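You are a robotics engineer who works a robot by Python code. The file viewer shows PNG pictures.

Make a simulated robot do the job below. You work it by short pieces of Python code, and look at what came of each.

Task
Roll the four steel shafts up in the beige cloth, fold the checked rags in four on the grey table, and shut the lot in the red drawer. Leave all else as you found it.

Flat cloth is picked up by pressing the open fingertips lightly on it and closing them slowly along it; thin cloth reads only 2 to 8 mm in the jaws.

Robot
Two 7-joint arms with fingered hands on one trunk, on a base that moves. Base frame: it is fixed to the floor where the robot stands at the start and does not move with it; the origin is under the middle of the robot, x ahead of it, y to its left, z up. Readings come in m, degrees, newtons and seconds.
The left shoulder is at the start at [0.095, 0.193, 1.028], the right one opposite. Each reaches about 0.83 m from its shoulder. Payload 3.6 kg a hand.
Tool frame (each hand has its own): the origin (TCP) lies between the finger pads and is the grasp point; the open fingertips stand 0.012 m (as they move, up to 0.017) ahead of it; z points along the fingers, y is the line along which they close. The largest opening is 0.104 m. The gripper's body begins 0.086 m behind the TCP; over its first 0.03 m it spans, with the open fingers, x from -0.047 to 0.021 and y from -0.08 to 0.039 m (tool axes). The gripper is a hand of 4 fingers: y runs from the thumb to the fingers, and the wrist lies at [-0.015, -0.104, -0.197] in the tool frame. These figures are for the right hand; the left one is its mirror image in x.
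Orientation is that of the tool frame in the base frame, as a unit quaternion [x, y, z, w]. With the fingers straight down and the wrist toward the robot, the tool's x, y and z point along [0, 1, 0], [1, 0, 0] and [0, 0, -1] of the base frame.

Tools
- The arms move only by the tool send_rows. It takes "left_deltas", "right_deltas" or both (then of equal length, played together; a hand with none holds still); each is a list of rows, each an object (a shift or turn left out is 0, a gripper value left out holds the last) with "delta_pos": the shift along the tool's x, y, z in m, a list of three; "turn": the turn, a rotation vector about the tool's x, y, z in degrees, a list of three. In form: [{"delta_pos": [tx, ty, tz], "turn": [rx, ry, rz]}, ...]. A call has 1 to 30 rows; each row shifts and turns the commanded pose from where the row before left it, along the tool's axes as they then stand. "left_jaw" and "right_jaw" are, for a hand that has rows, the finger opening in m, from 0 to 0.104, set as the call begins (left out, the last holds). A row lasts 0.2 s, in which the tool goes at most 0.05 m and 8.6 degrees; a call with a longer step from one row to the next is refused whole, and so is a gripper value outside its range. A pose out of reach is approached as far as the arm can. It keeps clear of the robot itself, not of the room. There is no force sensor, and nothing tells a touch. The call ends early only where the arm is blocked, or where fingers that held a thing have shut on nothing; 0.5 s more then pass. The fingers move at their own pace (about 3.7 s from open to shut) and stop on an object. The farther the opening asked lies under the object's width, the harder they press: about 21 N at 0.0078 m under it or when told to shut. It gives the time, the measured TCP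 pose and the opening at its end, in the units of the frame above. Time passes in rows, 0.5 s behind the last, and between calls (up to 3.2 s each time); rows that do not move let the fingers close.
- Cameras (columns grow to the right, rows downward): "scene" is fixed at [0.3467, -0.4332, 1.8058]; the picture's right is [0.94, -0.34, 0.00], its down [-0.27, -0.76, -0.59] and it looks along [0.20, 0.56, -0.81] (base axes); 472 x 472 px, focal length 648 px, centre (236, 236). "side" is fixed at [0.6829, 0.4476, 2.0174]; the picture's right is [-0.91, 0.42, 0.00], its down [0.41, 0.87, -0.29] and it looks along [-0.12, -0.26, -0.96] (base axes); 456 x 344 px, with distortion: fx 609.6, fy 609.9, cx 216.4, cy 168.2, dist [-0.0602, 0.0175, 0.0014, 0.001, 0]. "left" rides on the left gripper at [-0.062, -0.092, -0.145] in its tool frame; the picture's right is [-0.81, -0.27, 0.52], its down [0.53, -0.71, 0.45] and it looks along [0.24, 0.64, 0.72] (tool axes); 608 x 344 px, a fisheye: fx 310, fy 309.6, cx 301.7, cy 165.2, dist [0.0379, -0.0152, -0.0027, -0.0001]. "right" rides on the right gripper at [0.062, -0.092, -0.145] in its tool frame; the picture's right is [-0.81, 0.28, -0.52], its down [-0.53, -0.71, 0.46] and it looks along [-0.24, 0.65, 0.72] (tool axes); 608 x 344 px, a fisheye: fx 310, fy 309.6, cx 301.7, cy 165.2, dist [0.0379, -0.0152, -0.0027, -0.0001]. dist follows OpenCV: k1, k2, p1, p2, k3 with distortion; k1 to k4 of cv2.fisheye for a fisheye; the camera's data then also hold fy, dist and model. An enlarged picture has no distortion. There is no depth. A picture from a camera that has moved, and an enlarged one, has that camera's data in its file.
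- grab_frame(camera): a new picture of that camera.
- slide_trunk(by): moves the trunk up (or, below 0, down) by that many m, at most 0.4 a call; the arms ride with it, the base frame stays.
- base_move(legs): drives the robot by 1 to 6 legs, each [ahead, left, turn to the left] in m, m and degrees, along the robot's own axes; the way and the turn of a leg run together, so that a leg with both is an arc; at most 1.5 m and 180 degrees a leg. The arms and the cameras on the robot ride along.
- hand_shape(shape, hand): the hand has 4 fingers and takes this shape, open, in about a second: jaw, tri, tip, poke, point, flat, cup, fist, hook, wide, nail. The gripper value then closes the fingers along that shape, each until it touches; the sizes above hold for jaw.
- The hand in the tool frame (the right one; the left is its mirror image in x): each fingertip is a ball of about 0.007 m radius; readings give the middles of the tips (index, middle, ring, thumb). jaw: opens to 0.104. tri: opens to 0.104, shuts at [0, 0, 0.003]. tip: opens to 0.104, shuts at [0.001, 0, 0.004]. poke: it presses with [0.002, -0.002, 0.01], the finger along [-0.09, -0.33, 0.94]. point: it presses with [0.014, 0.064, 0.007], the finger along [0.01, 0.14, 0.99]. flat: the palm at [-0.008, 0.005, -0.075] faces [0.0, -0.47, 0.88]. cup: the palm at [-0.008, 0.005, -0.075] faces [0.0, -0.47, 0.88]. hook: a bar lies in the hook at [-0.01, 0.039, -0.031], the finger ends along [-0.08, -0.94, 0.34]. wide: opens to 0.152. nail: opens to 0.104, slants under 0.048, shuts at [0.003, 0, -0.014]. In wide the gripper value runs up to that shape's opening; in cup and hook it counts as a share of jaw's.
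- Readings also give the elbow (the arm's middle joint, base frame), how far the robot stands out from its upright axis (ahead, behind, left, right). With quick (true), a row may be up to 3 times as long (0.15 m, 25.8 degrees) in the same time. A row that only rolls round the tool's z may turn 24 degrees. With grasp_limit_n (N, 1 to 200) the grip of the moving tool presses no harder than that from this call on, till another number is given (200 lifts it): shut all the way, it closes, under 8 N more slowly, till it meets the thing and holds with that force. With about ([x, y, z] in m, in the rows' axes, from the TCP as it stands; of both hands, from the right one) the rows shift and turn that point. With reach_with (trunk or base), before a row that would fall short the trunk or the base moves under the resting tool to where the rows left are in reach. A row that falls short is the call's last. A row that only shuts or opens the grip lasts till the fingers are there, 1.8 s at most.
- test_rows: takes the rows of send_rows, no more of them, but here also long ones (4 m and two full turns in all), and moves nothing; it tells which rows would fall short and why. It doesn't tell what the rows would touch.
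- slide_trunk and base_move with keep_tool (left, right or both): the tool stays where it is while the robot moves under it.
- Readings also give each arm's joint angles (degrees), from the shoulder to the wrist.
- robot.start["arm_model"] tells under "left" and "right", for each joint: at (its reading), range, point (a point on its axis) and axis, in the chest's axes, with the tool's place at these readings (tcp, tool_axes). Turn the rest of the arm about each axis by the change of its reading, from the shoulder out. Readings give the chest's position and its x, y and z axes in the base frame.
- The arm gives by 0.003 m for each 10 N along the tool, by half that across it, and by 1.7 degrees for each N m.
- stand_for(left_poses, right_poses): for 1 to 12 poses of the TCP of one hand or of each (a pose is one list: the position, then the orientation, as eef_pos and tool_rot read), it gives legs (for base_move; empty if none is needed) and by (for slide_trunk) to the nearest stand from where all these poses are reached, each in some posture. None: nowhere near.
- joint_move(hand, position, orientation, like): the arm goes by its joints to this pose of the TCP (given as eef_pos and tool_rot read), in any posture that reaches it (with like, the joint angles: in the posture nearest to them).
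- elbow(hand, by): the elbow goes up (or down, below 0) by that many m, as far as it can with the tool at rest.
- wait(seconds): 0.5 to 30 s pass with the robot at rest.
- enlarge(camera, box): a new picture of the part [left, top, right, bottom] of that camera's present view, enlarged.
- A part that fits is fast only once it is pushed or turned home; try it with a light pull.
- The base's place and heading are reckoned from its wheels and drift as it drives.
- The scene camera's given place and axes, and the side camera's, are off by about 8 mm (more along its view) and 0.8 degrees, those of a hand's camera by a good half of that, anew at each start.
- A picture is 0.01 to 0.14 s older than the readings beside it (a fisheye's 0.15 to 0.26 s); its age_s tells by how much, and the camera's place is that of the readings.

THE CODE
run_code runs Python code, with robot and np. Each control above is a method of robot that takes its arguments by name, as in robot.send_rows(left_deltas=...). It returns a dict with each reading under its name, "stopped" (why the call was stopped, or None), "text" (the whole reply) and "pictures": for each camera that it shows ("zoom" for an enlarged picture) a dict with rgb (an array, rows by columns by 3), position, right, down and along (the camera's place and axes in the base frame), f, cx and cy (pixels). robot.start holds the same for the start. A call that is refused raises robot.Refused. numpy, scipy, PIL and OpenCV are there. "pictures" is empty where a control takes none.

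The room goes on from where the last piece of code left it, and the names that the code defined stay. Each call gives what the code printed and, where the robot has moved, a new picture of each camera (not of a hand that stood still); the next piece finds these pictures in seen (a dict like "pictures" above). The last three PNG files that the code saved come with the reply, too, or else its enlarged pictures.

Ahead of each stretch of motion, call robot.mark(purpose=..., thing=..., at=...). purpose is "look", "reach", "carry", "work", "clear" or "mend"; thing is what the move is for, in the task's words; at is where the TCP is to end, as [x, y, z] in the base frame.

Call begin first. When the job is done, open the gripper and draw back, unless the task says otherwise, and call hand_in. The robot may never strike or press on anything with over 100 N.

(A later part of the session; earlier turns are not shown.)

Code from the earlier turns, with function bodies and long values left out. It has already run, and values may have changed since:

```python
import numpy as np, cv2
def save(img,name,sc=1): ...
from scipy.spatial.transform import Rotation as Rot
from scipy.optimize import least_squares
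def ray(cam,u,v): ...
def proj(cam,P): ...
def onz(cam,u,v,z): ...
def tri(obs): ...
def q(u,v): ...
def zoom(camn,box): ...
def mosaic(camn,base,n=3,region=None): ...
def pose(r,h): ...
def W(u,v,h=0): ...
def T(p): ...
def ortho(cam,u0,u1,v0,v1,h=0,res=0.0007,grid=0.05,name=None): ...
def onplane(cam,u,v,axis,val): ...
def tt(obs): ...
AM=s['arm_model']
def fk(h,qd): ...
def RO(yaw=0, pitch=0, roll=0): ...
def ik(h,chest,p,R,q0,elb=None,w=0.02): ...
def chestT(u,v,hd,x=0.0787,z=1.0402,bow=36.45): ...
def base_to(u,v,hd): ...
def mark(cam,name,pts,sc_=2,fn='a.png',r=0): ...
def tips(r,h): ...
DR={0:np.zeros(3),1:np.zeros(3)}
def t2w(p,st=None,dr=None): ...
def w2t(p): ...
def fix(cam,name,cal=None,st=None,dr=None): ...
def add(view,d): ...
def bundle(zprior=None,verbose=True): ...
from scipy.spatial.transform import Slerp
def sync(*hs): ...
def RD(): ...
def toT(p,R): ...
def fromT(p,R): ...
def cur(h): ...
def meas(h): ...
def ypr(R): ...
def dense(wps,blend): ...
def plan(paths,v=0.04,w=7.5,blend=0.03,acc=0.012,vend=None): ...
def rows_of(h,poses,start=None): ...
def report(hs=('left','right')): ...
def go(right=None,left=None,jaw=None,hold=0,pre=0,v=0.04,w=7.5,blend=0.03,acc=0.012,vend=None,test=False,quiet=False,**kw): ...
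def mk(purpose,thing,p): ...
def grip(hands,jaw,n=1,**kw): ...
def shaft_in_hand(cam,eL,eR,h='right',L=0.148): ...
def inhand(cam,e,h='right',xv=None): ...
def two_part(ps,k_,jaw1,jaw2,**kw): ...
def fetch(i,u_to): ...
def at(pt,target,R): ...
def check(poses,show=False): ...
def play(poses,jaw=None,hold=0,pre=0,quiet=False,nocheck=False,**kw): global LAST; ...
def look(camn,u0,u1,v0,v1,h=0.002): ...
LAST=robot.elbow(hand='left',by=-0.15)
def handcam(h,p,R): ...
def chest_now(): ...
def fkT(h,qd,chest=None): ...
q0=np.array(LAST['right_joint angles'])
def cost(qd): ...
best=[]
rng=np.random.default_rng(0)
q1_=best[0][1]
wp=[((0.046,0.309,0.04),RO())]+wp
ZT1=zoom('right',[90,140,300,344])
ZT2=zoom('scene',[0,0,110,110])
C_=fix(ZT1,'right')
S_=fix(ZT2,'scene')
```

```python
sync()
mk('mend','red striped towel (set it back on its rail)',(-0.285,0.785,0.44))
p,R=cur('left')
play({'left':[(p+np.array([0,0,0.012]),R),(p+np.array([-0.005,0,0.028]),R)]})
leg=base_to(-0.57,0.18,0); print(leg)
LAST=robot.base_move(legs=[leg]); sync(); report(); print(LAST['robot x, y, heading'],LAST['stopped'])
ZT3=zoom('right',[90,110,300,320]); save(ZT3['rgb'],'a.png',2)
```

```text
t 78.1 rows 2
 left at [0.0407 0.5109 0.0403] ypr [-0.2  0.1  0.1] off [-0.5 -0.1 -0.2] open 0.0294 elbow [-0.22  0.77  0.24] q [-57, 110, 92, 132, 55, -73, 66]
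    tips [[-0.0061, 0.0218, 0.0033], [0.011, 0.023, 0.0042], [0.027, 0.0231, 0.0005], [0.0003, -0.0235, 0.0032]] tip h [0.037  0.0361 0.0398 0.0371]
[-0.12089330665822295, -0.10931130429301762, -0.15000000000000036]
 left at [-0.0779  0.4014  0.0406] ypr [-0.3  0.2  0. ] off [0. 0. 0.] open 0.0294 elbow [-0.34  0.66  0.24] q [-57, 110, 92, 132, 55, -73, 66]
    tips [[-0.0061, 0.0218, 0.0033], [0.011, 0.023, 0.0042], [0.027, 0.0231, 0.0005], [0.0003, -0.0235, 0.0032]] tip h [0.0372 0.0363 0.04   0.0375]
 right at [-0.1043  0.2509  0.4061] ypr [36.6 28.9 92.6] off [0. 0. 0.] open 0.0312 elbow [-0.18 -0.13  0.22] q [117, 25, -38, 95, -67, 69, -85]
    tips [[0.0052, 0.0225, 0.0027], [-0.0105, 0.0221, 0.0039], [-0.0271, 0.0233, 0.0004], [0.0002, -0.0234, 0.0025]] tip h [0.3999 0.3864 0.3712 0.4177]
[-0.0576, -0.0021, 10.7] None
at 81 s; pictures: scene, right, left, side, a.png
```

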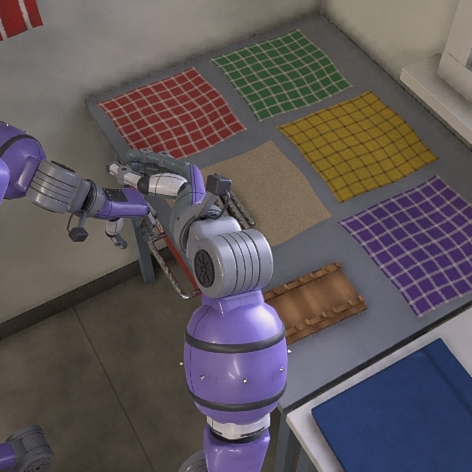

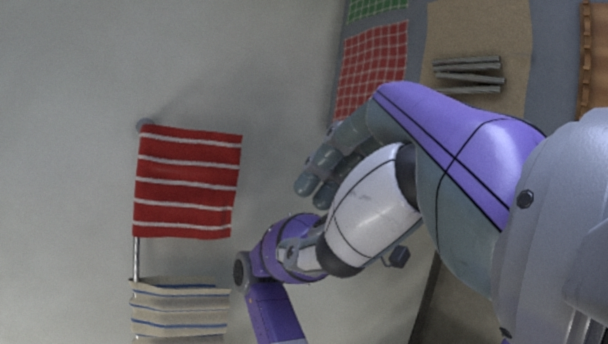

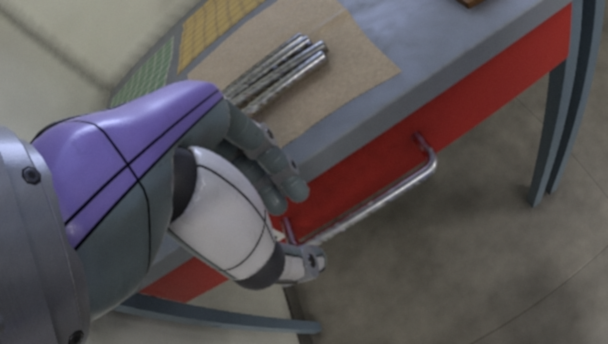

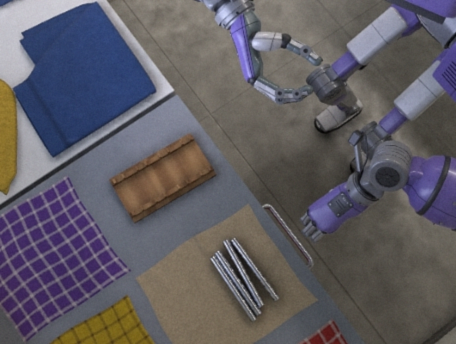

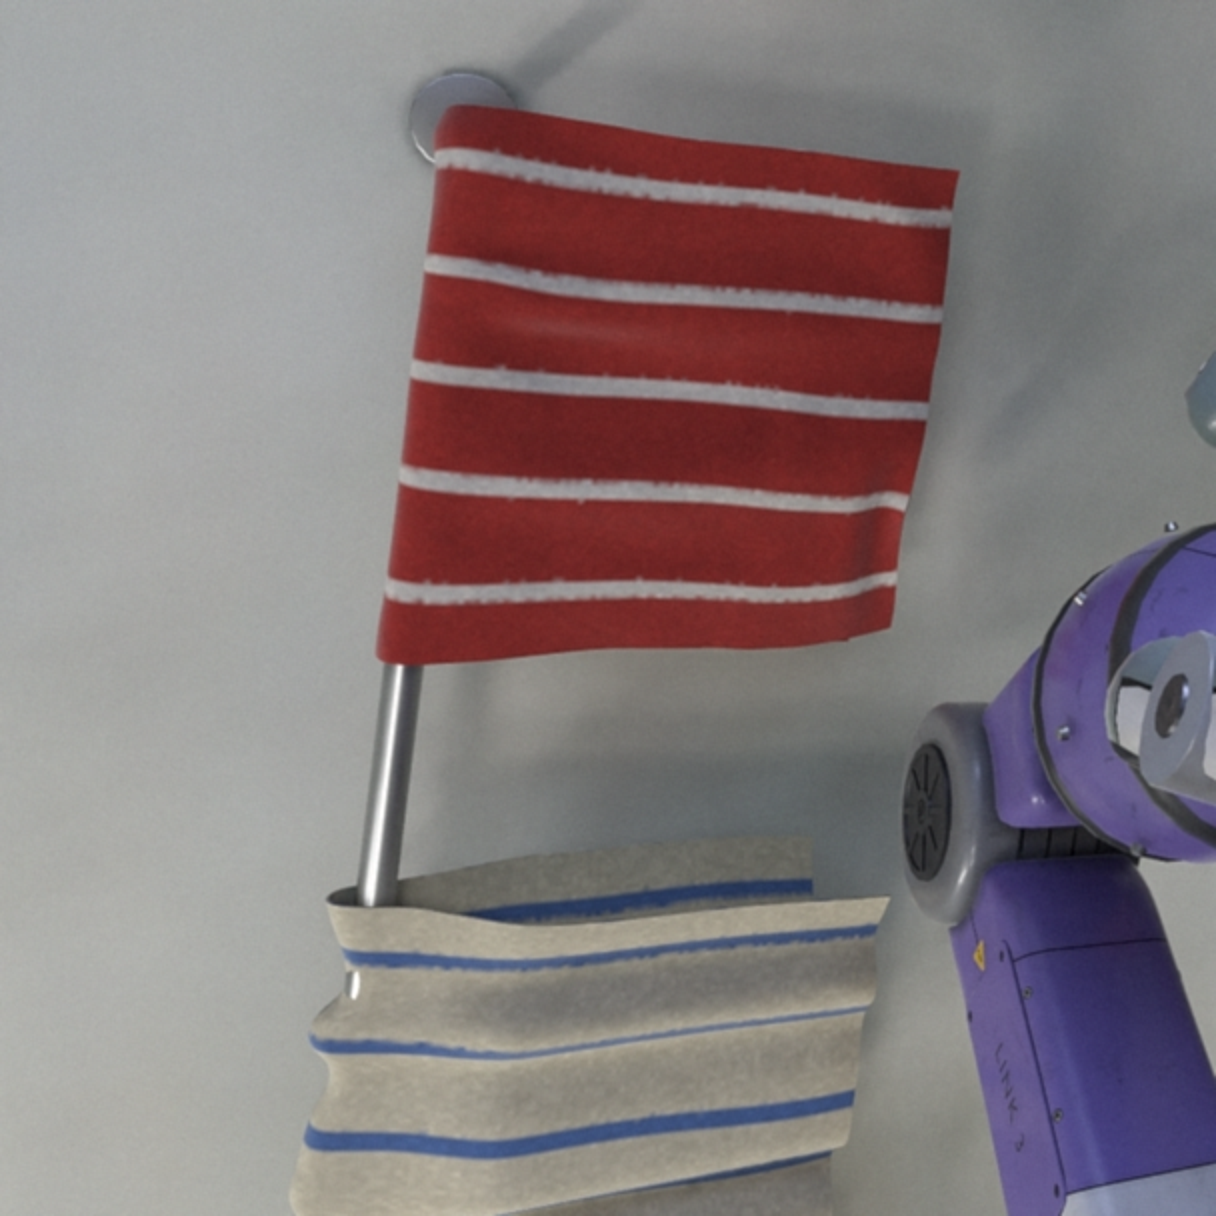

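```python
C1=fix(ZT1,'right',st=1); DR[2]=DR[1].copy(); STAND=2; C2=fix(ZT3,'right')
for n,(a,b) in dict(botfar=((999,278),(959,171)),topfar=((436,263),(455,106)),rail_at_edge=((380,884),(403,664)),botnear=((933,766),(890,627)),paletop=((293,1150),(328,900)),palebot=((921,1071),(889,897)),paleback=((835,990),(812,839)),rose=((451,248),(461,122)),str5top=((359,800),(387,590))).items():
    print(n,tt([(C1,a[0]/2,a[1]/2),(C2,b[0]/2,b[1]/2)]))
S_=fix(zoom('scene',[0,0,110,110]),'scene'); save(S_['rgb'],'a.png',2)
def Raz(az,el=0):
    z=np.array([np.cos(np.radians(az))*np.cos(np.radians(el)),np.sin(np.radians(az))*np.cos(np.radians(el)),np.sin(np.radians(el))]); y=np.array([-np.sin(np.radians(az)),np.cos(np.radians(az)),0]); return Rot.from_matrix(np.stack([np.cross(y,z),y,z],1))
ch=chest_now()
sols=[]
for i in range(30):
    rgL=np.array(AM['left']['range']); qi=rng.uniform(rgL[:,0],rgL[:,1])
    qq,e,pts=ik('left',ch,np.array([-0.35,0.745,0.44]),Raz(30),qi)
    if e<1e-3 and not any(np.abs(qq-x).max()<12 for x in sols):
        sols.append(qq); print(np.round(qq),'elbow',pts[3],'wrist',pts[5],round(float((((qq-rgL.mean(1))/(rgL[:,1]-rgL[:,0])*2)**4).sum()),2))
```

```text
botfar (array([-0.0608,  0.7989,  0.266 ]), [0.0002, 0.0002])
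topfar (array([-0.0678,  0.7987,  0.498 ]), [0.001, 0.001])
rail_at_edge (array([-0.3162,  0.7835,  0.4918]), [0.0011, 0.0011])
botnear (array([-0.3058,  0.7963,  0.2654]), [0.002, 0.002])
paletop (array([-0.4239,  0.7832,  0.51  ]), [0.0017, 0.0017])
palebot (array([-0.4391,  0.7611,  0.2594]), [0.001, 0.001])
paleback (array([-0.4335,  0.8189,  0.2871]), [0.0012, 0.0012])
rose (array([-0.0759,  0.8685,  0.4934]), [0.0002, 0.0002])
str5top (array([-0.2857,  0.7941,  0.5018]), [0.0016, 0.0016])
[  -8.   64.  121.  141. -143.  106.  -58.] elbow [-0.569   0.663   0.1756] wrist [-0.4686  0.5559  0.425 ] 2.7
[  28.   69.   95.  141. -152.  115.  -73.] elbow [-0.4933  0.6732  0.1616] wrist [-0.4686  0.5559  0.425 ] 2.8
[ 132.   27.   41.  141.  -33. -111.   25.] elbow [-0.2117  0.5328  0.2936] wrist [-0.4685  0.5559  0.4249] 1.95
[ 129.  140.  -40.  141. -132.   81.  -31.] elbow [-0.705   0.5864  0.2609] wrist [-0.4686  0.5559  0.425 ] 2.4
[156.   3.  50. 141. -47. -88.  -3.] elbow [-0.2165  0.4139  0.4166] wrist [-0.4686  0.5559  0.425 ] 2.03
[ 126.   33.   40.  141.  152.  115. -147.] elbow [-0.2266  0.56    0.2664] wrist [-0.4687  0.5559  0.4249] 3.3
[ 139.   20.   42.  141.  142.  104. -164.] elbow [-0.2015  0.4966  0.3308] wrist [-0.4687  0.5559  0.4249] 3.28
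[ -54.  147. -140.  141.  -28. -115.   33.] elbow [-0.2265  0.5599  0.2663] wrist [-0.4685  0.5559  0.4249] 4.31
[152. 124. -48. 141.  42. -98. 132.] elbow [-0.6271  0.6429  0.1988] wrist [-0.4687  0.5559  0.4248] 2.53
[  28.   69.   95.  141.   28. -115.  107.] elbow [-0.4933  0.6732  0.1614] wrist [-0.4686  0.5559  0.4248] 2.17
[162.  -1.  53. 141. 132.  81. 172.] elbow [-0.2334  0.3885  0.4439] wrist [-0.4687  0.5559  0.4249] 3.59
[137. 133. -42. 141.  46. -88. 142.] elbow [-0.6758  0.6137  0.2311] wrist [-0.4687  0.5559  0.4248] 2.43
at 82 s; pictures: a.png
```

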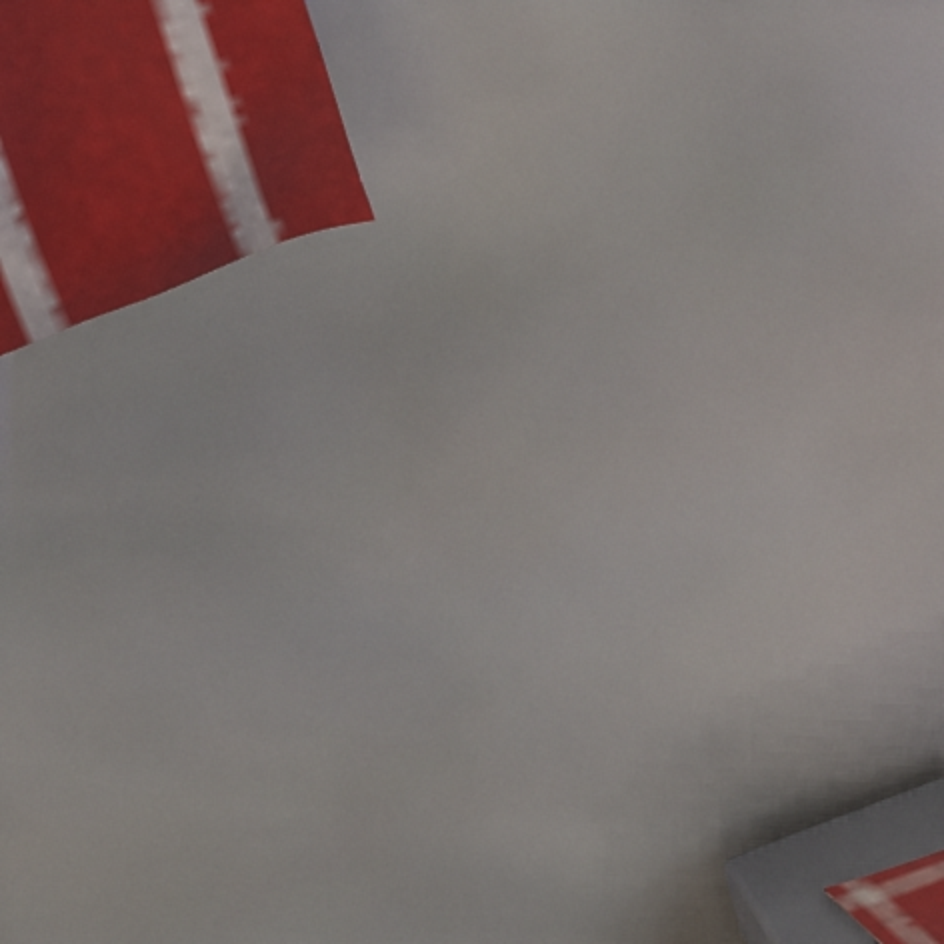

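```python
def Rzy(z,y):
    z=np.array(z,float); z/=np.linalg.norm(z); y=np.array(y,float); y-=z*(y@z); y/=np.linalg.norm(y); return Rot.from_matrix(np.stack([np.cross(y,z),y,z],1))
RG=Rzy([0,1,0],[0,0,1])
def jc(qq,h='left'):
    rg=np.array(AM[h]['range']); return round(float((((qq-rg.mean(1))/(rg[:,1]-rg[:,0])*2)**4).sum()),2)
qn=np.array(LAST['left_joint angles'])
sols=[]
for i in range(30):
    qi=rng.uniform(rgL[:,0],rgL[:,1])
    qq,e,pts=ik('left',ch,np.array([-0.25,0.70,0.49]),RG,qi)
    if e<1e-3 and not any(np.abs(qq-x).max()<15 for x in sols):
        sols.append(qq); q2_,e2,pts2=ik('left',ch,np.array([-0.25,0.785,0.492]),RG,qq); q3_,e3,pts3=ik('left',ch,np.array([-0.333,0.785,0.492]),RG,q2_)
        print(np.round(qq),'elbow',np.round(pts[3],2),jc(qq),'->',np.round(q3_),np.round(pts3[3],2),round(e3,4))
```

```text
[  -0.   90.   70.  135.  -32. -109.   39.] elbow [-0.45  0.68  0.26] 1.5 -> [ 27.  66.  66. 134. -27. -79.  26.] [-0.48  0.67  0.14] 0.0
[  80.   51.   10.  135.  131.   82. -172.] elbow [-0.33  0.62  0.13] 2.24 -> [  46.   61.   54.  134.  152.   74. -163.] [-0.44  0.66  0.12] 0.0
[ 116.   90.  -47.  135.  -32. -109.   39.] elbow [-0.45  0.68  0.26] 1.51 -> [122. 119. -54. 134. -17. -93.  61.] [-0.6   0.66  0.27] 0.0
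[  67.   88.    3.  135.  146.  108. -143.] elbow [-0.45  0.68  0.25] 2.47 -> [  39.   63.   58.  134.  152.   76. -159.] [-0.46  0.66  0.13] 0.0
[   9.   90.   61.  135.  148.  109. -141.] elbow [-0.45  0.68  0.26] 2.56 -> [  21.   67.   70.  134.  154.   80. -151.] [-0.49  0.67  0.15] 0.0
[ 112.   90.  -43.  135.  148.  109. -141.] elbow [-0.45  0.68  0.26] 2.59 -> [ 123.  119.  -54.  134.  163.   93. -119.] [-0.6   0.66  0.27] 0.0
[106.  -8.  36. 135. -34. -30. -53.] elbow [-0.18  0.35  0.16] 1.11 -> [ 96.  27.  43. 134. -20. -51. -36.] [-0.23  0.53  0.13] 0.0
[ -22.   90.   91.  135.  148.  109. -141.] elbow [-0.45  0.68  0.26] 2.81 -> [  10.   68.   78.  134.  154.   82. -147.] [-0.51  0.67  0.16] 0.0
[ 90.  22.  20. 135. 128.  56. 166.] elbow [-0.23  0.5   0.1 ] 1.94 -> [ 96.  26.  43. 134. 160.  51. 143.] [-0.23  0.53  0.13] 0.0
[ 141.   90.  -71.  135.  -32. -109.   39.] elbow [-0.45  0.68  0.26] 1.79 -> [126. 117. -56. 134. -17. -92.  59.] [-0.6   0.66  0.26] 0.0
[ 99.   3.  29. 135. -46. -39. -34.] elbow [-0.19  0.4   0.12] 0.86 -> [ 91.  32.  42. 134. -23. -54. -28.] [-0.26  0.55  0.11] 0.0
[117. -21.  48. 135.  -6. -23. -91.] elbow [-0.18  0.28  0.22] 1.66 -> [105.  17.  46. 134. -13. -47. -53.] [-0.2   0.49  0.16] 0.0
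[ 87.  30.  17. 135. -52. -63.  -8.] elbow [-0.25  0.54  0.1 ] 0.71 -> [ 81.  40.  42. 134. -26. -59. -14.] [-0.3   0.59  0.1 ] 0.0
[  95.   90.  -26.  135.  -32. -109.   39.] elbow [-0.45  0.68  0.26] 1.43 -> [119. 120. -53. 134. -16. -93.  63.] [-0.61  0.65  0.28] 0.0
at 82 s; pictures: none, as the robot has not moved
```

```python
qt,e,_=ik('left',ch,np.array([-0.24,0.68,0.47]),RG,np.array([87,30,17,135,-52,-63,-8.]))
print(np.round(qt))
for t in np.linspace(0,1,11):
    p,R,pts=fkT('left',qn+(qt-qn)*t); print(round(t,1),'tcp',np.round(p,2),'wrist',np.round(pts[5],2),'elbow',np.round(pts[3],2),'cam',np.round(p+R.apply([-0.062,-0.092,-0.145]),2))
print(meas('right')[0])
```

```text
[ 84.  25.  15. 137. -58. -61.  -6.]
0.0 tcp [-0.08  0.4   0.04] wrist [-0.18  0.42  0.24] elbow [-0.34  0.66  0.24] cam [-0.17  0.34  0.19]
0.1 tcp [-0.04  0.49  0.11] wrist [-0.19  0.46  0.27] elbow [-0.39  0.67  0.26] cam [-0.16  0.39  0.21]
0.2 tcp [-0.03  0.57  0.19] wrist [-0.22  0.5   0.3 ] elbow [-0.44  0.68  0.26] cam [-0.17  0.45  0.24]
0.3 tcp [-0.05  0.63  0.26] wrist [-0.24  0.53  0.32] elbow [-0.47  0.69  0.24] cam [-0.18  0.5   0.26]
0.4 tcp [-0.09  0.69  0.31] wrist [-0.27  0.56  0.32] elbow [-0.5   0.68  0.2 ] cam [-0.19  0.54  0.27]
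0.5 tcp [-0.13  0.73  0.35] wrist [-0.28  0.57  0.32] elbow [-0.5   0.67  0.15] cam [-0.2   0.58  0.28]
0.6 tcp [-0.16  0.75  0.37] wrist [-0.29  0.58  0.31] elbow [-0.48  0.65  0.1 ] cam [-0.2   0.59  0.28]
0.7 tcp [-0.18  0.75  0.38] wrist [-0.28  0.57  0.3 ] elbow [-0.44  0.62  0.06] cam [-0.2   0.6   0.29]
0.8 tcp [-0.2   0.74  0.4 ] wrist [-0.27  0.55  0.31] elbow [-0.38  0.59  0.04] cam [-0.19  0.59  0.3 ]
0.9 tcp [-0.21  0.72  0.43] wrist [-0.26  0.52  0.33] elbow [-0.32  0.55  0.05] cam [-0.18  0.57  0.33]
1.0 tcp [-0.24  0.68  0.47] wrist [-0.25  0.48  0.37] elbow [-0.25  0.51  0.08] cam [-0.18  0.53  0.38]
[-0.1043  0.2509  0.4061]
at 82 s; pictures: none, as the robot has not moved
```

```python
pt_=np.array([-0.20,0.62,0.46])
qt,e,_=ik('left',ch,pt_,RG,qt,elb=0.08); print(np.round(qt),e)
mx=0
for t in np.linspace(0,1,11):
    p,R,pts=fkT('left',qn+(qt-qn)*t); mx=max(mx,p[1]); print(round(t,1),'tcp',np.round(p,2),'elbow',np.round(pts[3],2))
assert mx<0.725 and e<1e-3
pw,Rw=fromT(pt_,RG)
LAST=robot.joint_move(hand='left',position=[float(a) for a in pw],orientation=[float(a) for a in Rw.as_quat()],like=[float(a) for a in qt])
sync('left'); report(['left']); print(LAST['stopped'],LAST['time'])
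```

```text
[ 85.  25.  -2. 134. -73. -71.   1.] 2.741072002705381e-07
0.0 tcp [-0.08  0.4   0.04] elbow [-0.34  0.66  0.24]
0.1 tcp [-0.04  0.49  0.11] elbow [-0.39  0.67  0.26]
0.2 tcp [-0.04  0.58  0.17] elbow [-0.43  0.68  0.26]
0.3 tcp [-0.05  0.65  0.23] elbow [-0.47  0.69  0.23]
0.4 tcp [-0.09  0.71  0.28] elbow [-0.5   0.68  0.2 ]
0.5 tcp [-0.12  0.74  0.3 ] elbow [-0.5   0.67  0.15]
0.6 tcp [-0.14  0.75  0.32] elbow [-0.48  0.65  0.1 ]
0.7 tcp [-0.15  0.74  0.34] elbow [-0.43  0.62  0.06]
0.8 tcp [-0.16  0.72  0.37] elbow [-0.38  0.59  0.04]
0.9 tcp [-0.17  0.67  0.41] elbow [-0.31  0.55  0.05]
1.0 tcp [-0.2   0.62  0.46] elbow [-0.25  0.51  0.08]
Traceback (most recent call last):
  File "code51", line 7, in <module>
    assert mx<0.725 and e<1e-3
           ^^^^^^^^^^^^^^^^^^^
AssertionError
at 82 s; pictures: none, as the robot has not moved
```

```python
qf,_,_=ik('left',ch,np.array([-0.25,0.72,0.49]),RG,qt)
def c2(qd):
    r=list((qd-qf)/60)
    for t in np.linspace(0.1,1,10):
        p,R,pts=fkT('left',qn+(qd-qn)*t)
        r+=[max(0,p[1]-0.69)*100,max(0,0.10*min(1,t*4)-p[2])*100,max(0,0.45-p[1])*50,max(0,0.42-pts[5][1])*50,max(0,0.04-pts[3][2])*50]
    return np.array(r)
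o=least_squares(c2,qt,bounds=(rgL[:,0]+8,rgL[:,1]-8)); qt2=o.x; print(np.round(qt2),np.round(qf))
for t in np.linspace(0,1,11):
    p,R,pts=fkT('left',qn+(qt2-qn)*t); print(round(t,1),'tcp',np.round(p,2),'wrist',np.round(pts[5],2),'elbow',np.round(pts[3],2))
print(R.as_matrix(),np.degrees((R.inv()*RG).magnitude()))
```

```text
[ 85.  43.  10. 136. -47. -51.  -3.] [ 85.  33.  20. 133. -50. -62.  -5.]
0.0 tcp [-0.08  0.4   0.04] wrist [-0.18  0.42  0.24] elbow [-0.34  0.66  0.24]
0.1 tcp [-0.04  0.47  0.11] wrist [-0.19  0.45  0.27] elbow [-0.38  0.67  0.26]
0.2 tcp [-0.02  0.53  0.19] wrist [-0.21  0.48  0.3 ] elbow [-0.42  0.68  0.27]
0.3 tcp [-0.03  0.59  0.26] wrist [-0.23  0.51  0.32] elbow [-0.45  0.68  0.25]
0.4 tcp [-0.05  0.63  0.32] wrist [-0.25  0.53  0.33] elbow [-0.47  0.68  0.23]
0.5 tcp [-0.08  0.67  0.37] wrist [-0.27  0.55  0.34] elbow [-0.48  0.68  0.19]
0.6 tcp [-0.11  0.69  0.41] wrist [-0.28  0.56  0.34] elbow [-0.47  0.67  0.16]
0.7 tcp [-0.14  0.69  0.45] wrist [-0.28  0.55  0.34] elbow [-0.44  0.66  0.12]
0.8 tcp [-0.16  0.68  0.48] wrist [-0.27  0.54  0.35] elbow [-0.4   0.64  0.1 ]
0.9 tcp [-0.2   0.66  0.53] wrist [-0.27  0.52  0.36] elbow [-0.34  0.62  0.1 ]
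1.0 tcp [-0.24  0.62  0.57] wrist [-0.27  0.49  0.39] elbow [-0.29  0.59  0.12]
[[-0.9982  0.04    0.045 ]
 [ 0.0236 -0.4273  0.9038]
 [ 0.0554  0.9032  0.4256]] 25.497120397392532
at 82 s; pictures: none, as the robot has not moved
```

```python
p,R,_=fkT('left',qt2); pw,Rw=fromT(p,R)
LAST=robot.joint_move(hand='left',position=[float(a) for a in pw],orientation=[float(a) for a in Rw.as_quat()],like=[float(a) for a in qt2])
sync('left'); report(['left']); print(LAST['stopped'],LAST['time'])
go(left=[((-0.262,0.69,0.497),RG),((-0.265,0.742,0.492),RG)],jaw=0.055,v=0.03,acc=0.008)
ZL=zoom('left',[130,20,450,340]); save(ZL['rgb'],'a.png',1.5)
```

```text
left at [-0.2401  0.6232  0.5681] ypr [-84.3 -64.6 172.2] off [0. 0. 0.] open 0.0294 elbow [-0.46  0.68  0.29] q [52, 95, 17, 136, -42, -92, 37]
    tips [[-0.0061, 0.0218, 0.0033], [0.011, 0.023, 0.0042], [0.027, 0.0231, 0.0005], [0.0003, -0.0235, 0.0032]] tip h [0.5888 0.5913 0.5907 0.5482]
None 85.9
t 87.9 rows 9
 left at [-0.2652  0.7425  0.4923] ypr [-128.7  -89.7 -141.4] off [-0.2  0.5  0.3] open 0.0538 elbow [-0.43  0.68  0.18] q [51, 73, 30, 132, -37, -90, 29]
    tips [[-0.0058, 0.0345, 0.0039], [0.0111, 0.0343, 0.0046], [0.0266, 0.0351, -0.0003], [-0.0002, -0.0355, 0.0032]] tip h [0.5268 0.5266 0.5273 0.4568]
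at 88 s; pictures: scene, left, side, a.png
```

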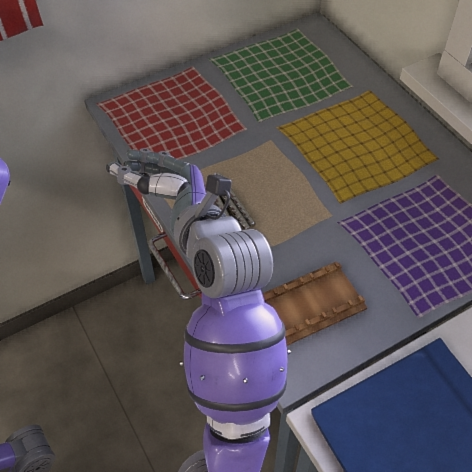

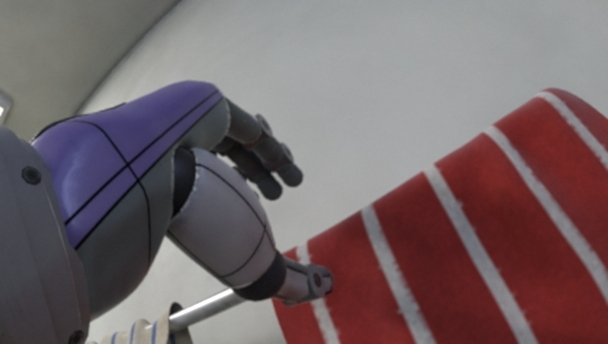

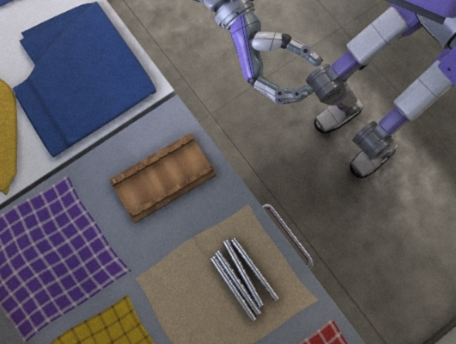

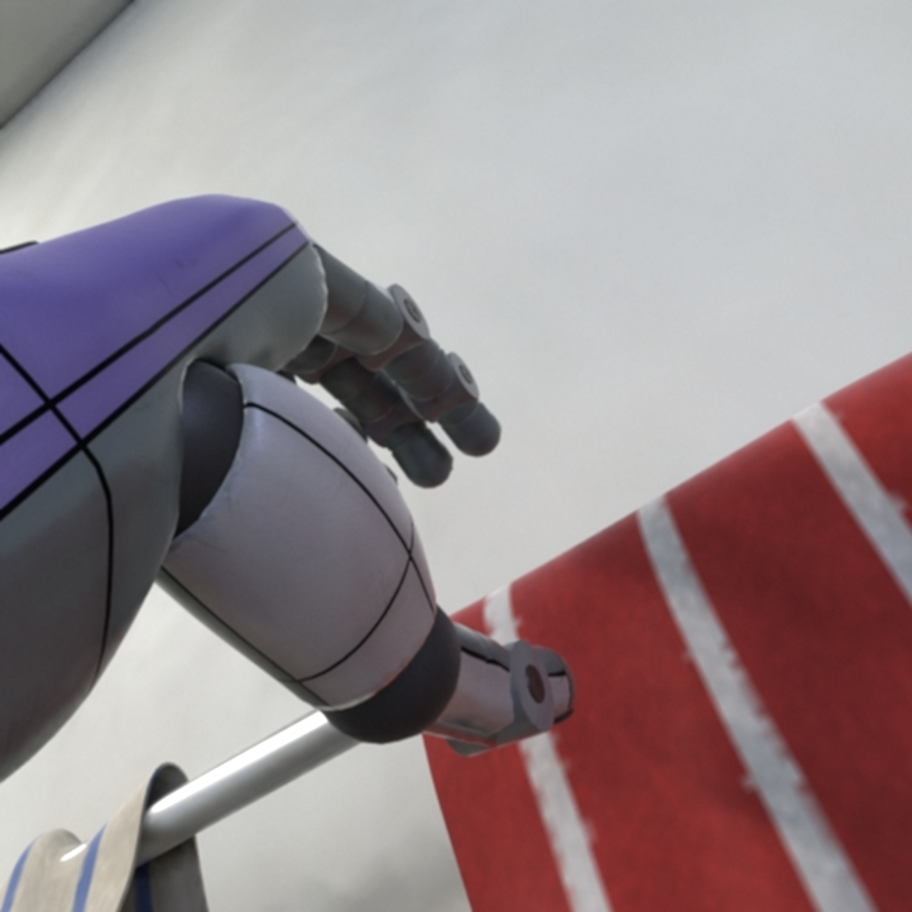

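```python
C_=fix(ZL,'left')
for e in[(165,822),(335,728)]: print(onplane(C_,e[0]/1.5,e[1]/1.5,2,0.492),onplane(C_,e[0]/1.5,e[1]/1.5,1,0.785))
for e in[(497,592),(650,503),(808,411)]: print('top',onplane(C_,e[0]/1.5,e[1]/1.5,1,0.778))
ZT4=zoom('right',[90,130,300,340]); save(ZT4['rgb'],'a.png',1.5)
print(T(C_['position']))
```

```text
[-0.4333  0.7882  0.492 ] [-0.4293  0.785   0.4905]
[-0.3561  0.789   0.492 ] [-0.3528  0.785   0.4901]
top [-0.2825  0.778   0.499 ]
top [-0.2306  0.778   0.4992]
top [-0.183   0.778   0.4993]
[-0.2026  0.6005  0.4021]
at 88 s; pictures: a.png
```

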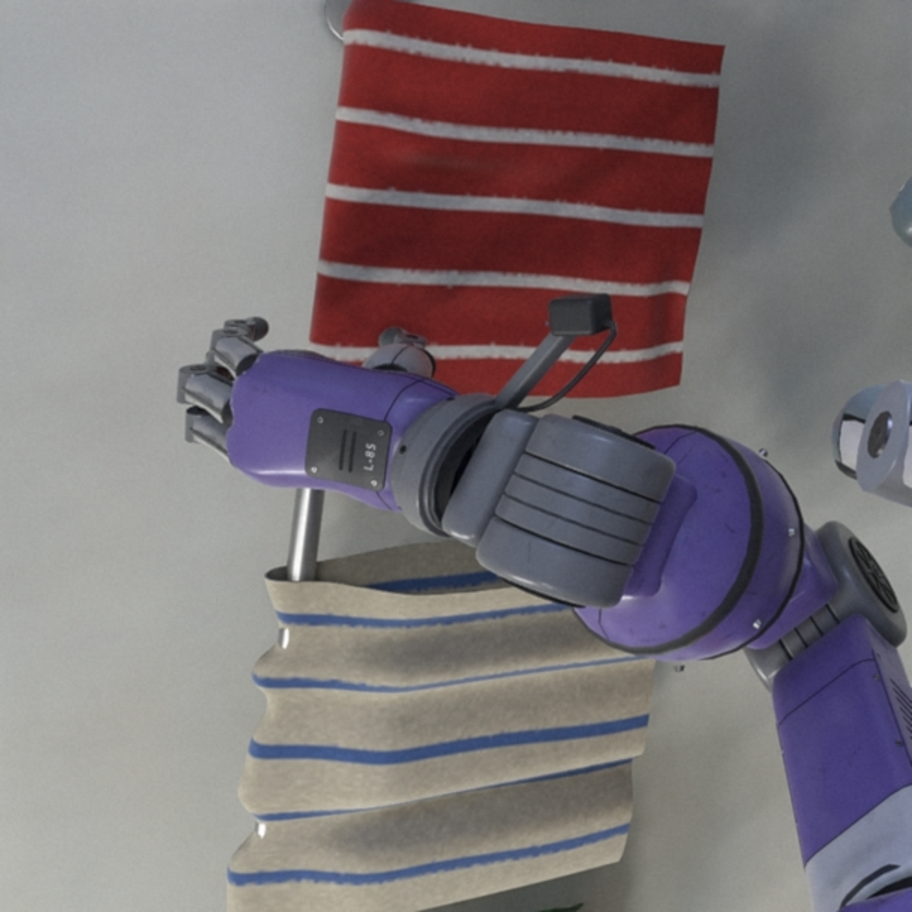

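```python
go(left=[((-0.265,0.784,0.4915),RG)],jaw=0.036,v=0.015,acc=0.006,quiet=True)
grip(['left'],0.0,grasp_limit_n=3)
go(left=[((-0.305,0.784,0.4915),RG)],v=0.008,acc=0.003)
ZT4=zoom('right',[90,110,300,320]); save(ZT4['rgb'],'a.png',1.5)
```

```text
t 91.8 rows 1
 left at [-0.2654  0.7848  0.4933] ypr [-106.4  -89.6 -163.8] off [-0.4  0.8  1.8] open 0.001 elbow [-0.43  0.67  0.16] q [48, 69, 37, 126, -37, -79, 30]
    tips [[-0.0074, 0.0083, 0.0046], [0.0109, 0.0062, 0.0058], [0.0283, 0.0107, 0.0016], [0.0002, -0.0176, 0.0043]] tip h [0.5016 0.4995 0.504  0.4757]
t 94.1 rows 8
 left at [-0.3028  0.7845  0.4928] ypr [-83.8 -89.6 173.5] off [2.2 0.5 1.3] open 0.0 elbow [-0.43  0.66  0.13] q [47, 64, 47, 131, -32, -75, 22]
    tips [[-0.0074, 0.0083, 0.0046], [0.0101, 0.0071, 0.0059], [0.0283, 0.0107, 0.0016], [-0.0004, -0.0178, 0.0037]] tip h [0.5011 0.5    0.5035 0.475 ]
at 95 s; pictures: scene, left, side, a.png
```

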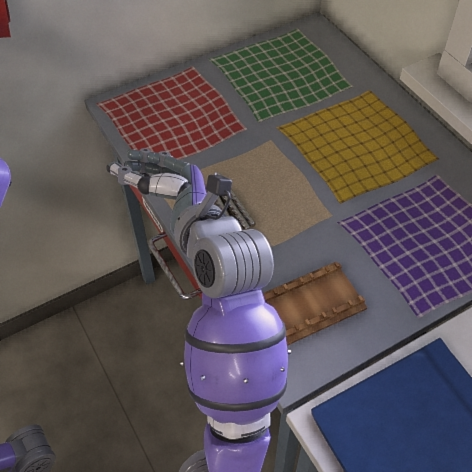

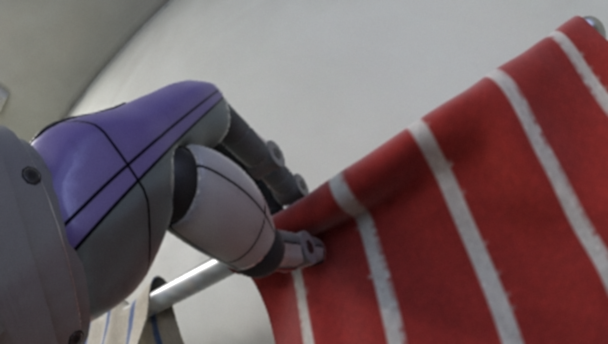

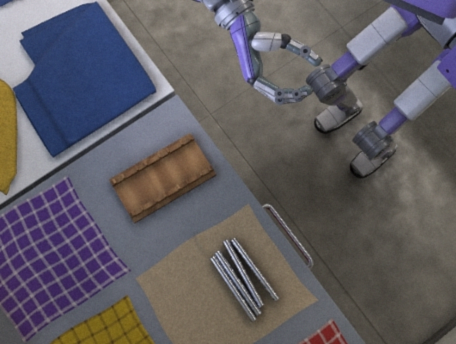

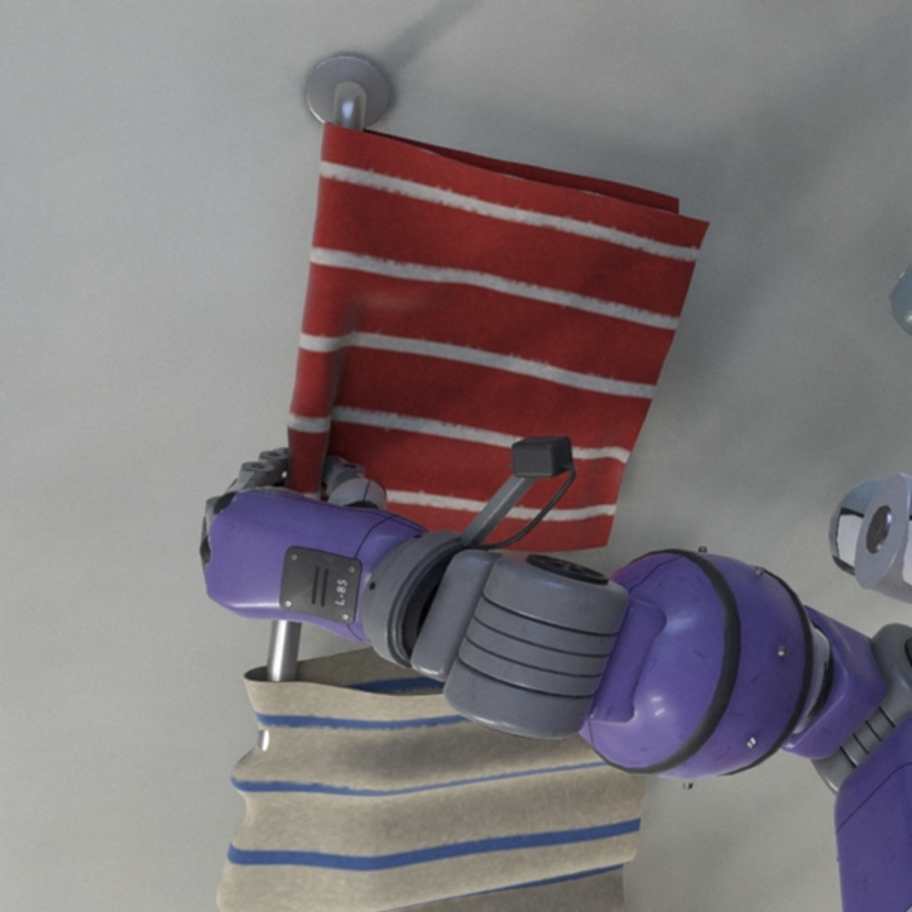

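```python
go(left=[((-0.315,0.784,0.493),RG),((-0.343,0.784,0.493),RG)],v=0.008,acc=0.003,blend=0.004)
grip(['left'],0.045)
go(left=[((-0.343,0.73,0.493),RG)],v=0.02,acc=0.006,hold=3)
ZT4=zoom('right',[90,110,300,320]); save(ZT4['rgb'],'a.png',1.5)
z=zoom('scene',[0,10,80,90]); save(z['rgb'],'b.png',1.5)
```

```text
t 98.1 rows 8
 left at [-0.3397  0.7848  0.4935] ypr [-83.9 -89.6 173.4] off [3.3 0.8 0.5] open 0.0 elbow [-0.43  0.66  0.12] q [47, 60, 55, 135, -26, -73, 15]
    tips [[-0.0074, 0.0083, 0.0046], [0.0114, 0.0057, 0.0066], [0.0283, 0.0107, 0.0016], [-0.0015, -0.0179, 0.0052]] tip h [0.5018 0.4993 0.5042 0.4756]
t 99.5 rows 1
 left at [-0.3426  0.7841  0.4935] ypr [-116.8  -89.6 -153.2] off [0.4 0.1 0.5] open 0.0432 elbow [-0.43  0.66  0.12] q [47, 60, 56, 135, -26, -73, 15]
    tips [[-0.0061, 0.0285, 0.0042], [0.0107, 0.029, 0.0039], [0.0279, 0.0299, -0.0003], [-0.0001, -0.0313, 0.0028]] tip h [0.522  0.5225 0.5233 0.4622]
t 101.7 rows 9
 left at [-0.343   0.7308  0.4933] ypr [-106.4  -89.6 -163.8] off [0.  0.8 0.3] open 0.0434 elbow [-0.44  0.67  0.14] q [47, 65, 50, 143, -28, -86, 14]
    tips [[-0.0061, 0.0285, 0.0042], [0.0107, 0.029, 0.0039], [0.0279, 0.0299, -0.0003], [-0.0001, -0.0313, 0.0028]] tip h [0.5218 0.5223 0.5231 0.462 ]
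at 103 s; pictures: scene, left, side, a.png, b.png
```

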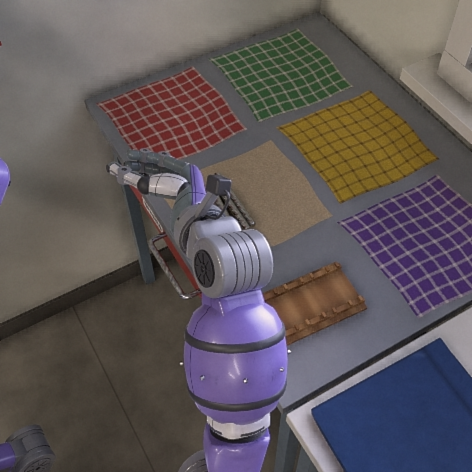

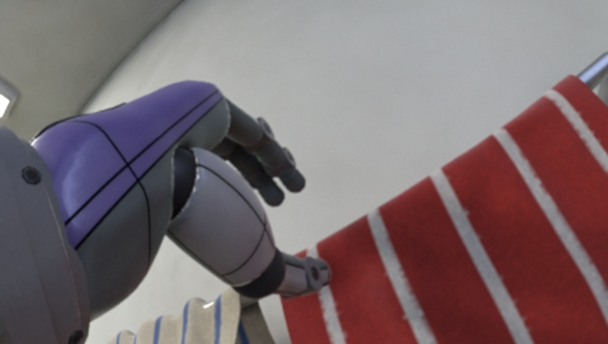

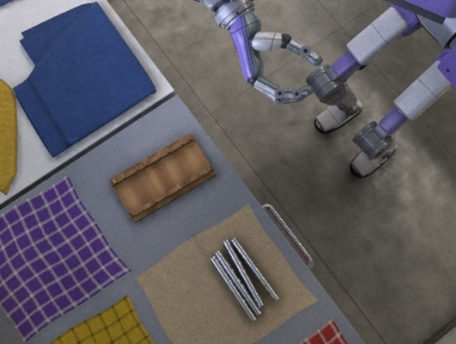

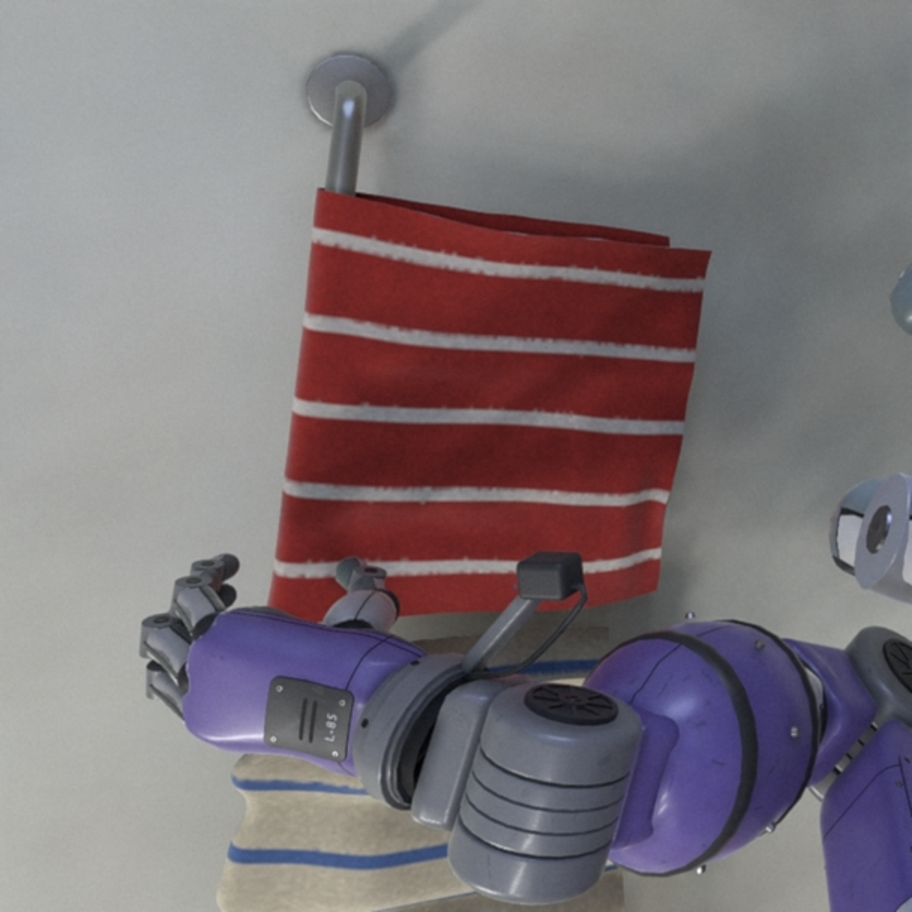

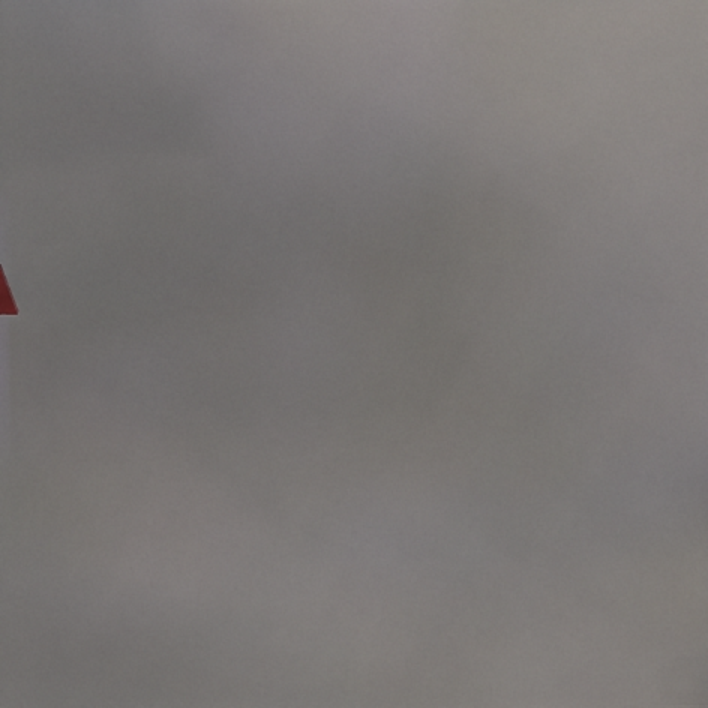

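```python
def simq(h,poses,q=None,chest=None,every=4,show=True):
    q=np.array(LAST[h+'_joint angles']) if q is None else q; chest=chest or chest_now(); rg=np.array(AM[h]['range']); c,C=chest; out=[]
    for i,(p,R) in enumerate(poses):
        pt=C.T@(p-c); Rt_=C.T@R.as_matrix(); qp=q.copy()
        def res(qd):
            pp,RR,pts,_=fk(h,qd)
            return np.concatenate([(pp-pt)*300,Rot.from_matrix(Rt_.T@RR).as_rotvec()*60,0.25*((qd-rg.mean(1))/(rg[:,1]-rg[:,0])*2)**2,0.004*(qd-qp)])
        q=least_squares(res,np.clip(q,rg[:,0]+.5,rg[:,1]-.5),bounds=(rg[:,0],rg[:,1]),max_nfev=25).x
        pp,RR,pts=fkT(h,q,chest); out.append((q,pts,np.linalg.norm(pp-p)))
        if show and (i%every==0 or i==len(poses)-1): print(h,i,np.round(q),'tcp',np.round(p,2),'elbow',np.round(pts[3],2),'wrist',np.round(pts[5],2),'err',round(out[-1][2],4))
    return out
sync()
pL=cur('left'); pR=cur('right')
def mid(a,b,t): return Slerp([0,1],Rot.concatenate([a,b]))(t)
paths={'left':[((-0.20,0.66,0.42),mid(RG,RO(),0.25)),((-0.08,0.56,0.25),mid(RG,RO(),0.65)),((-0.11,0.50,0.10),RO())],
'right':[((-0.10,0.27,0.30),mid(pR[1],RO(),0.3)),((-0.10,0.28,0.18),mid(pR[1],RO(),0.7)),((-0.11,0.29,0.10),RO())]}
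ps=plan(paths,v=0.04,blend=0.08)
simq('left',ps['left']); simq('right',ps['right']); check(ps,True)
```

```text
left 0 [ 52.  64.  46. 144. -28. -86.  11.] tcp [-0.34  0.73  0.49] elbow [-0.43  0.66  0.14] wrist [-0.36  0.53  0.39] err 0.0
left 4 [ 94.  24.  18. 144. -37. -86. -31.] tcp [-0.24  0.68  0.44] elbow [-0.22  0.51  0.12] wrist [-0.31  0.47  0.39] err 0.0026
left 8 [  95.    5.   16.  143.  -40. -100.  -41.] tcp [-0.15  0.61  0.34] elbow [-0.2   0.41  0.11] wrist [-0.28  0.44  0.38] err 0.0
left 12 [  92.   -3.   21.  137.  -34. -114.  -43.] tcp [-0.09  0.56  0.24] elbow [-0.2   0.37  0.09] wrist [-0.25  0.45  0.37] err 0.0
left 16 [ 102.  -23.   49.  132.  -44. -115.  -71.] tcp [-0.1   0.51  0.14] elbow [-0.2   0.27  0.14] wrist [-0.22  0.5   0.32] err 0.0099
left 19 [ 116.  -23.   69.  126.  -53. -115.  -86.] tcp [-0.11  0.5   0.1 ] elbow [-0.18  0.28  0.2 ] wrist [-0.21  0.55  0.3 ] err 0.0223
right 0 [118.  26. -40.  95. -65.  68. -87.] tcp [-0.1   0.25  0.4 ] elbow [-0.19 -0.13  0.23] wrist [-0.07  0.03  0.44] err 0.0
right 4 [125.  29. -53.  98. -72.  70. -91.] tcp [-0.1   0.27  0.33] elbow [-0.19 -0.14  0.26] wrist [-0.08  0.07  0.43] err 0.0
right 8 [131.  27. -66. 104. -85.  75. -89.] tcp [-0.1   0.27  0.25] elbow [-0.19 -0.13  0.28] wrist [-0.12  0.12  0.41] err 0.0
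right 12 [137.  21. -77. 109. -99.  81. -84.] tcp [-0.1   0.28  0.18] elbow [-0.18 -0.1   0.31] wrist [-0.15  0.18  0.37] err 0.0
right 16 [ 141.   10.  -90.  111. -109.   89.  -76.] tcp [-0.11  0.29  0.12] elbow [-0.17 -0.04  0.33] wrist [-0.2   0.25  0.32] err 0.0
right 19 [ 143.    5.  -95.  110. -111.   91.  -74.] tcp [-0.11  0.29  0.1 ] elbow [-0.17 -0.01  0.33] wrist [-0.21  0.28  0.3 ] err 0.0
left hand would fall short: row 2, 3 (row 2: joint 4 at its end (1 is at the shoulder); short by 0.007 m and 1.0 degrees; another posture of the arm reaches the last pose; with reach_with the robot looks for a place from which the rows are in reach)
left fingertips at the last pose, as now bent (base frame): [[0.374, 0.391, 0.879], [0.371, 0.408, 0.878], [0.369, 0.425, 0.882], [0.314, 0.386, 0.88]]
right fingertips at the last pose, as now bent (base frame): [[0.401, 0.196, 0.878], [0.403, 0.18, 0.877], [0.407, 0.165, 0.881], [0.357, 0.183, 0.878]]
at 103 s; pictures: scene, side
```

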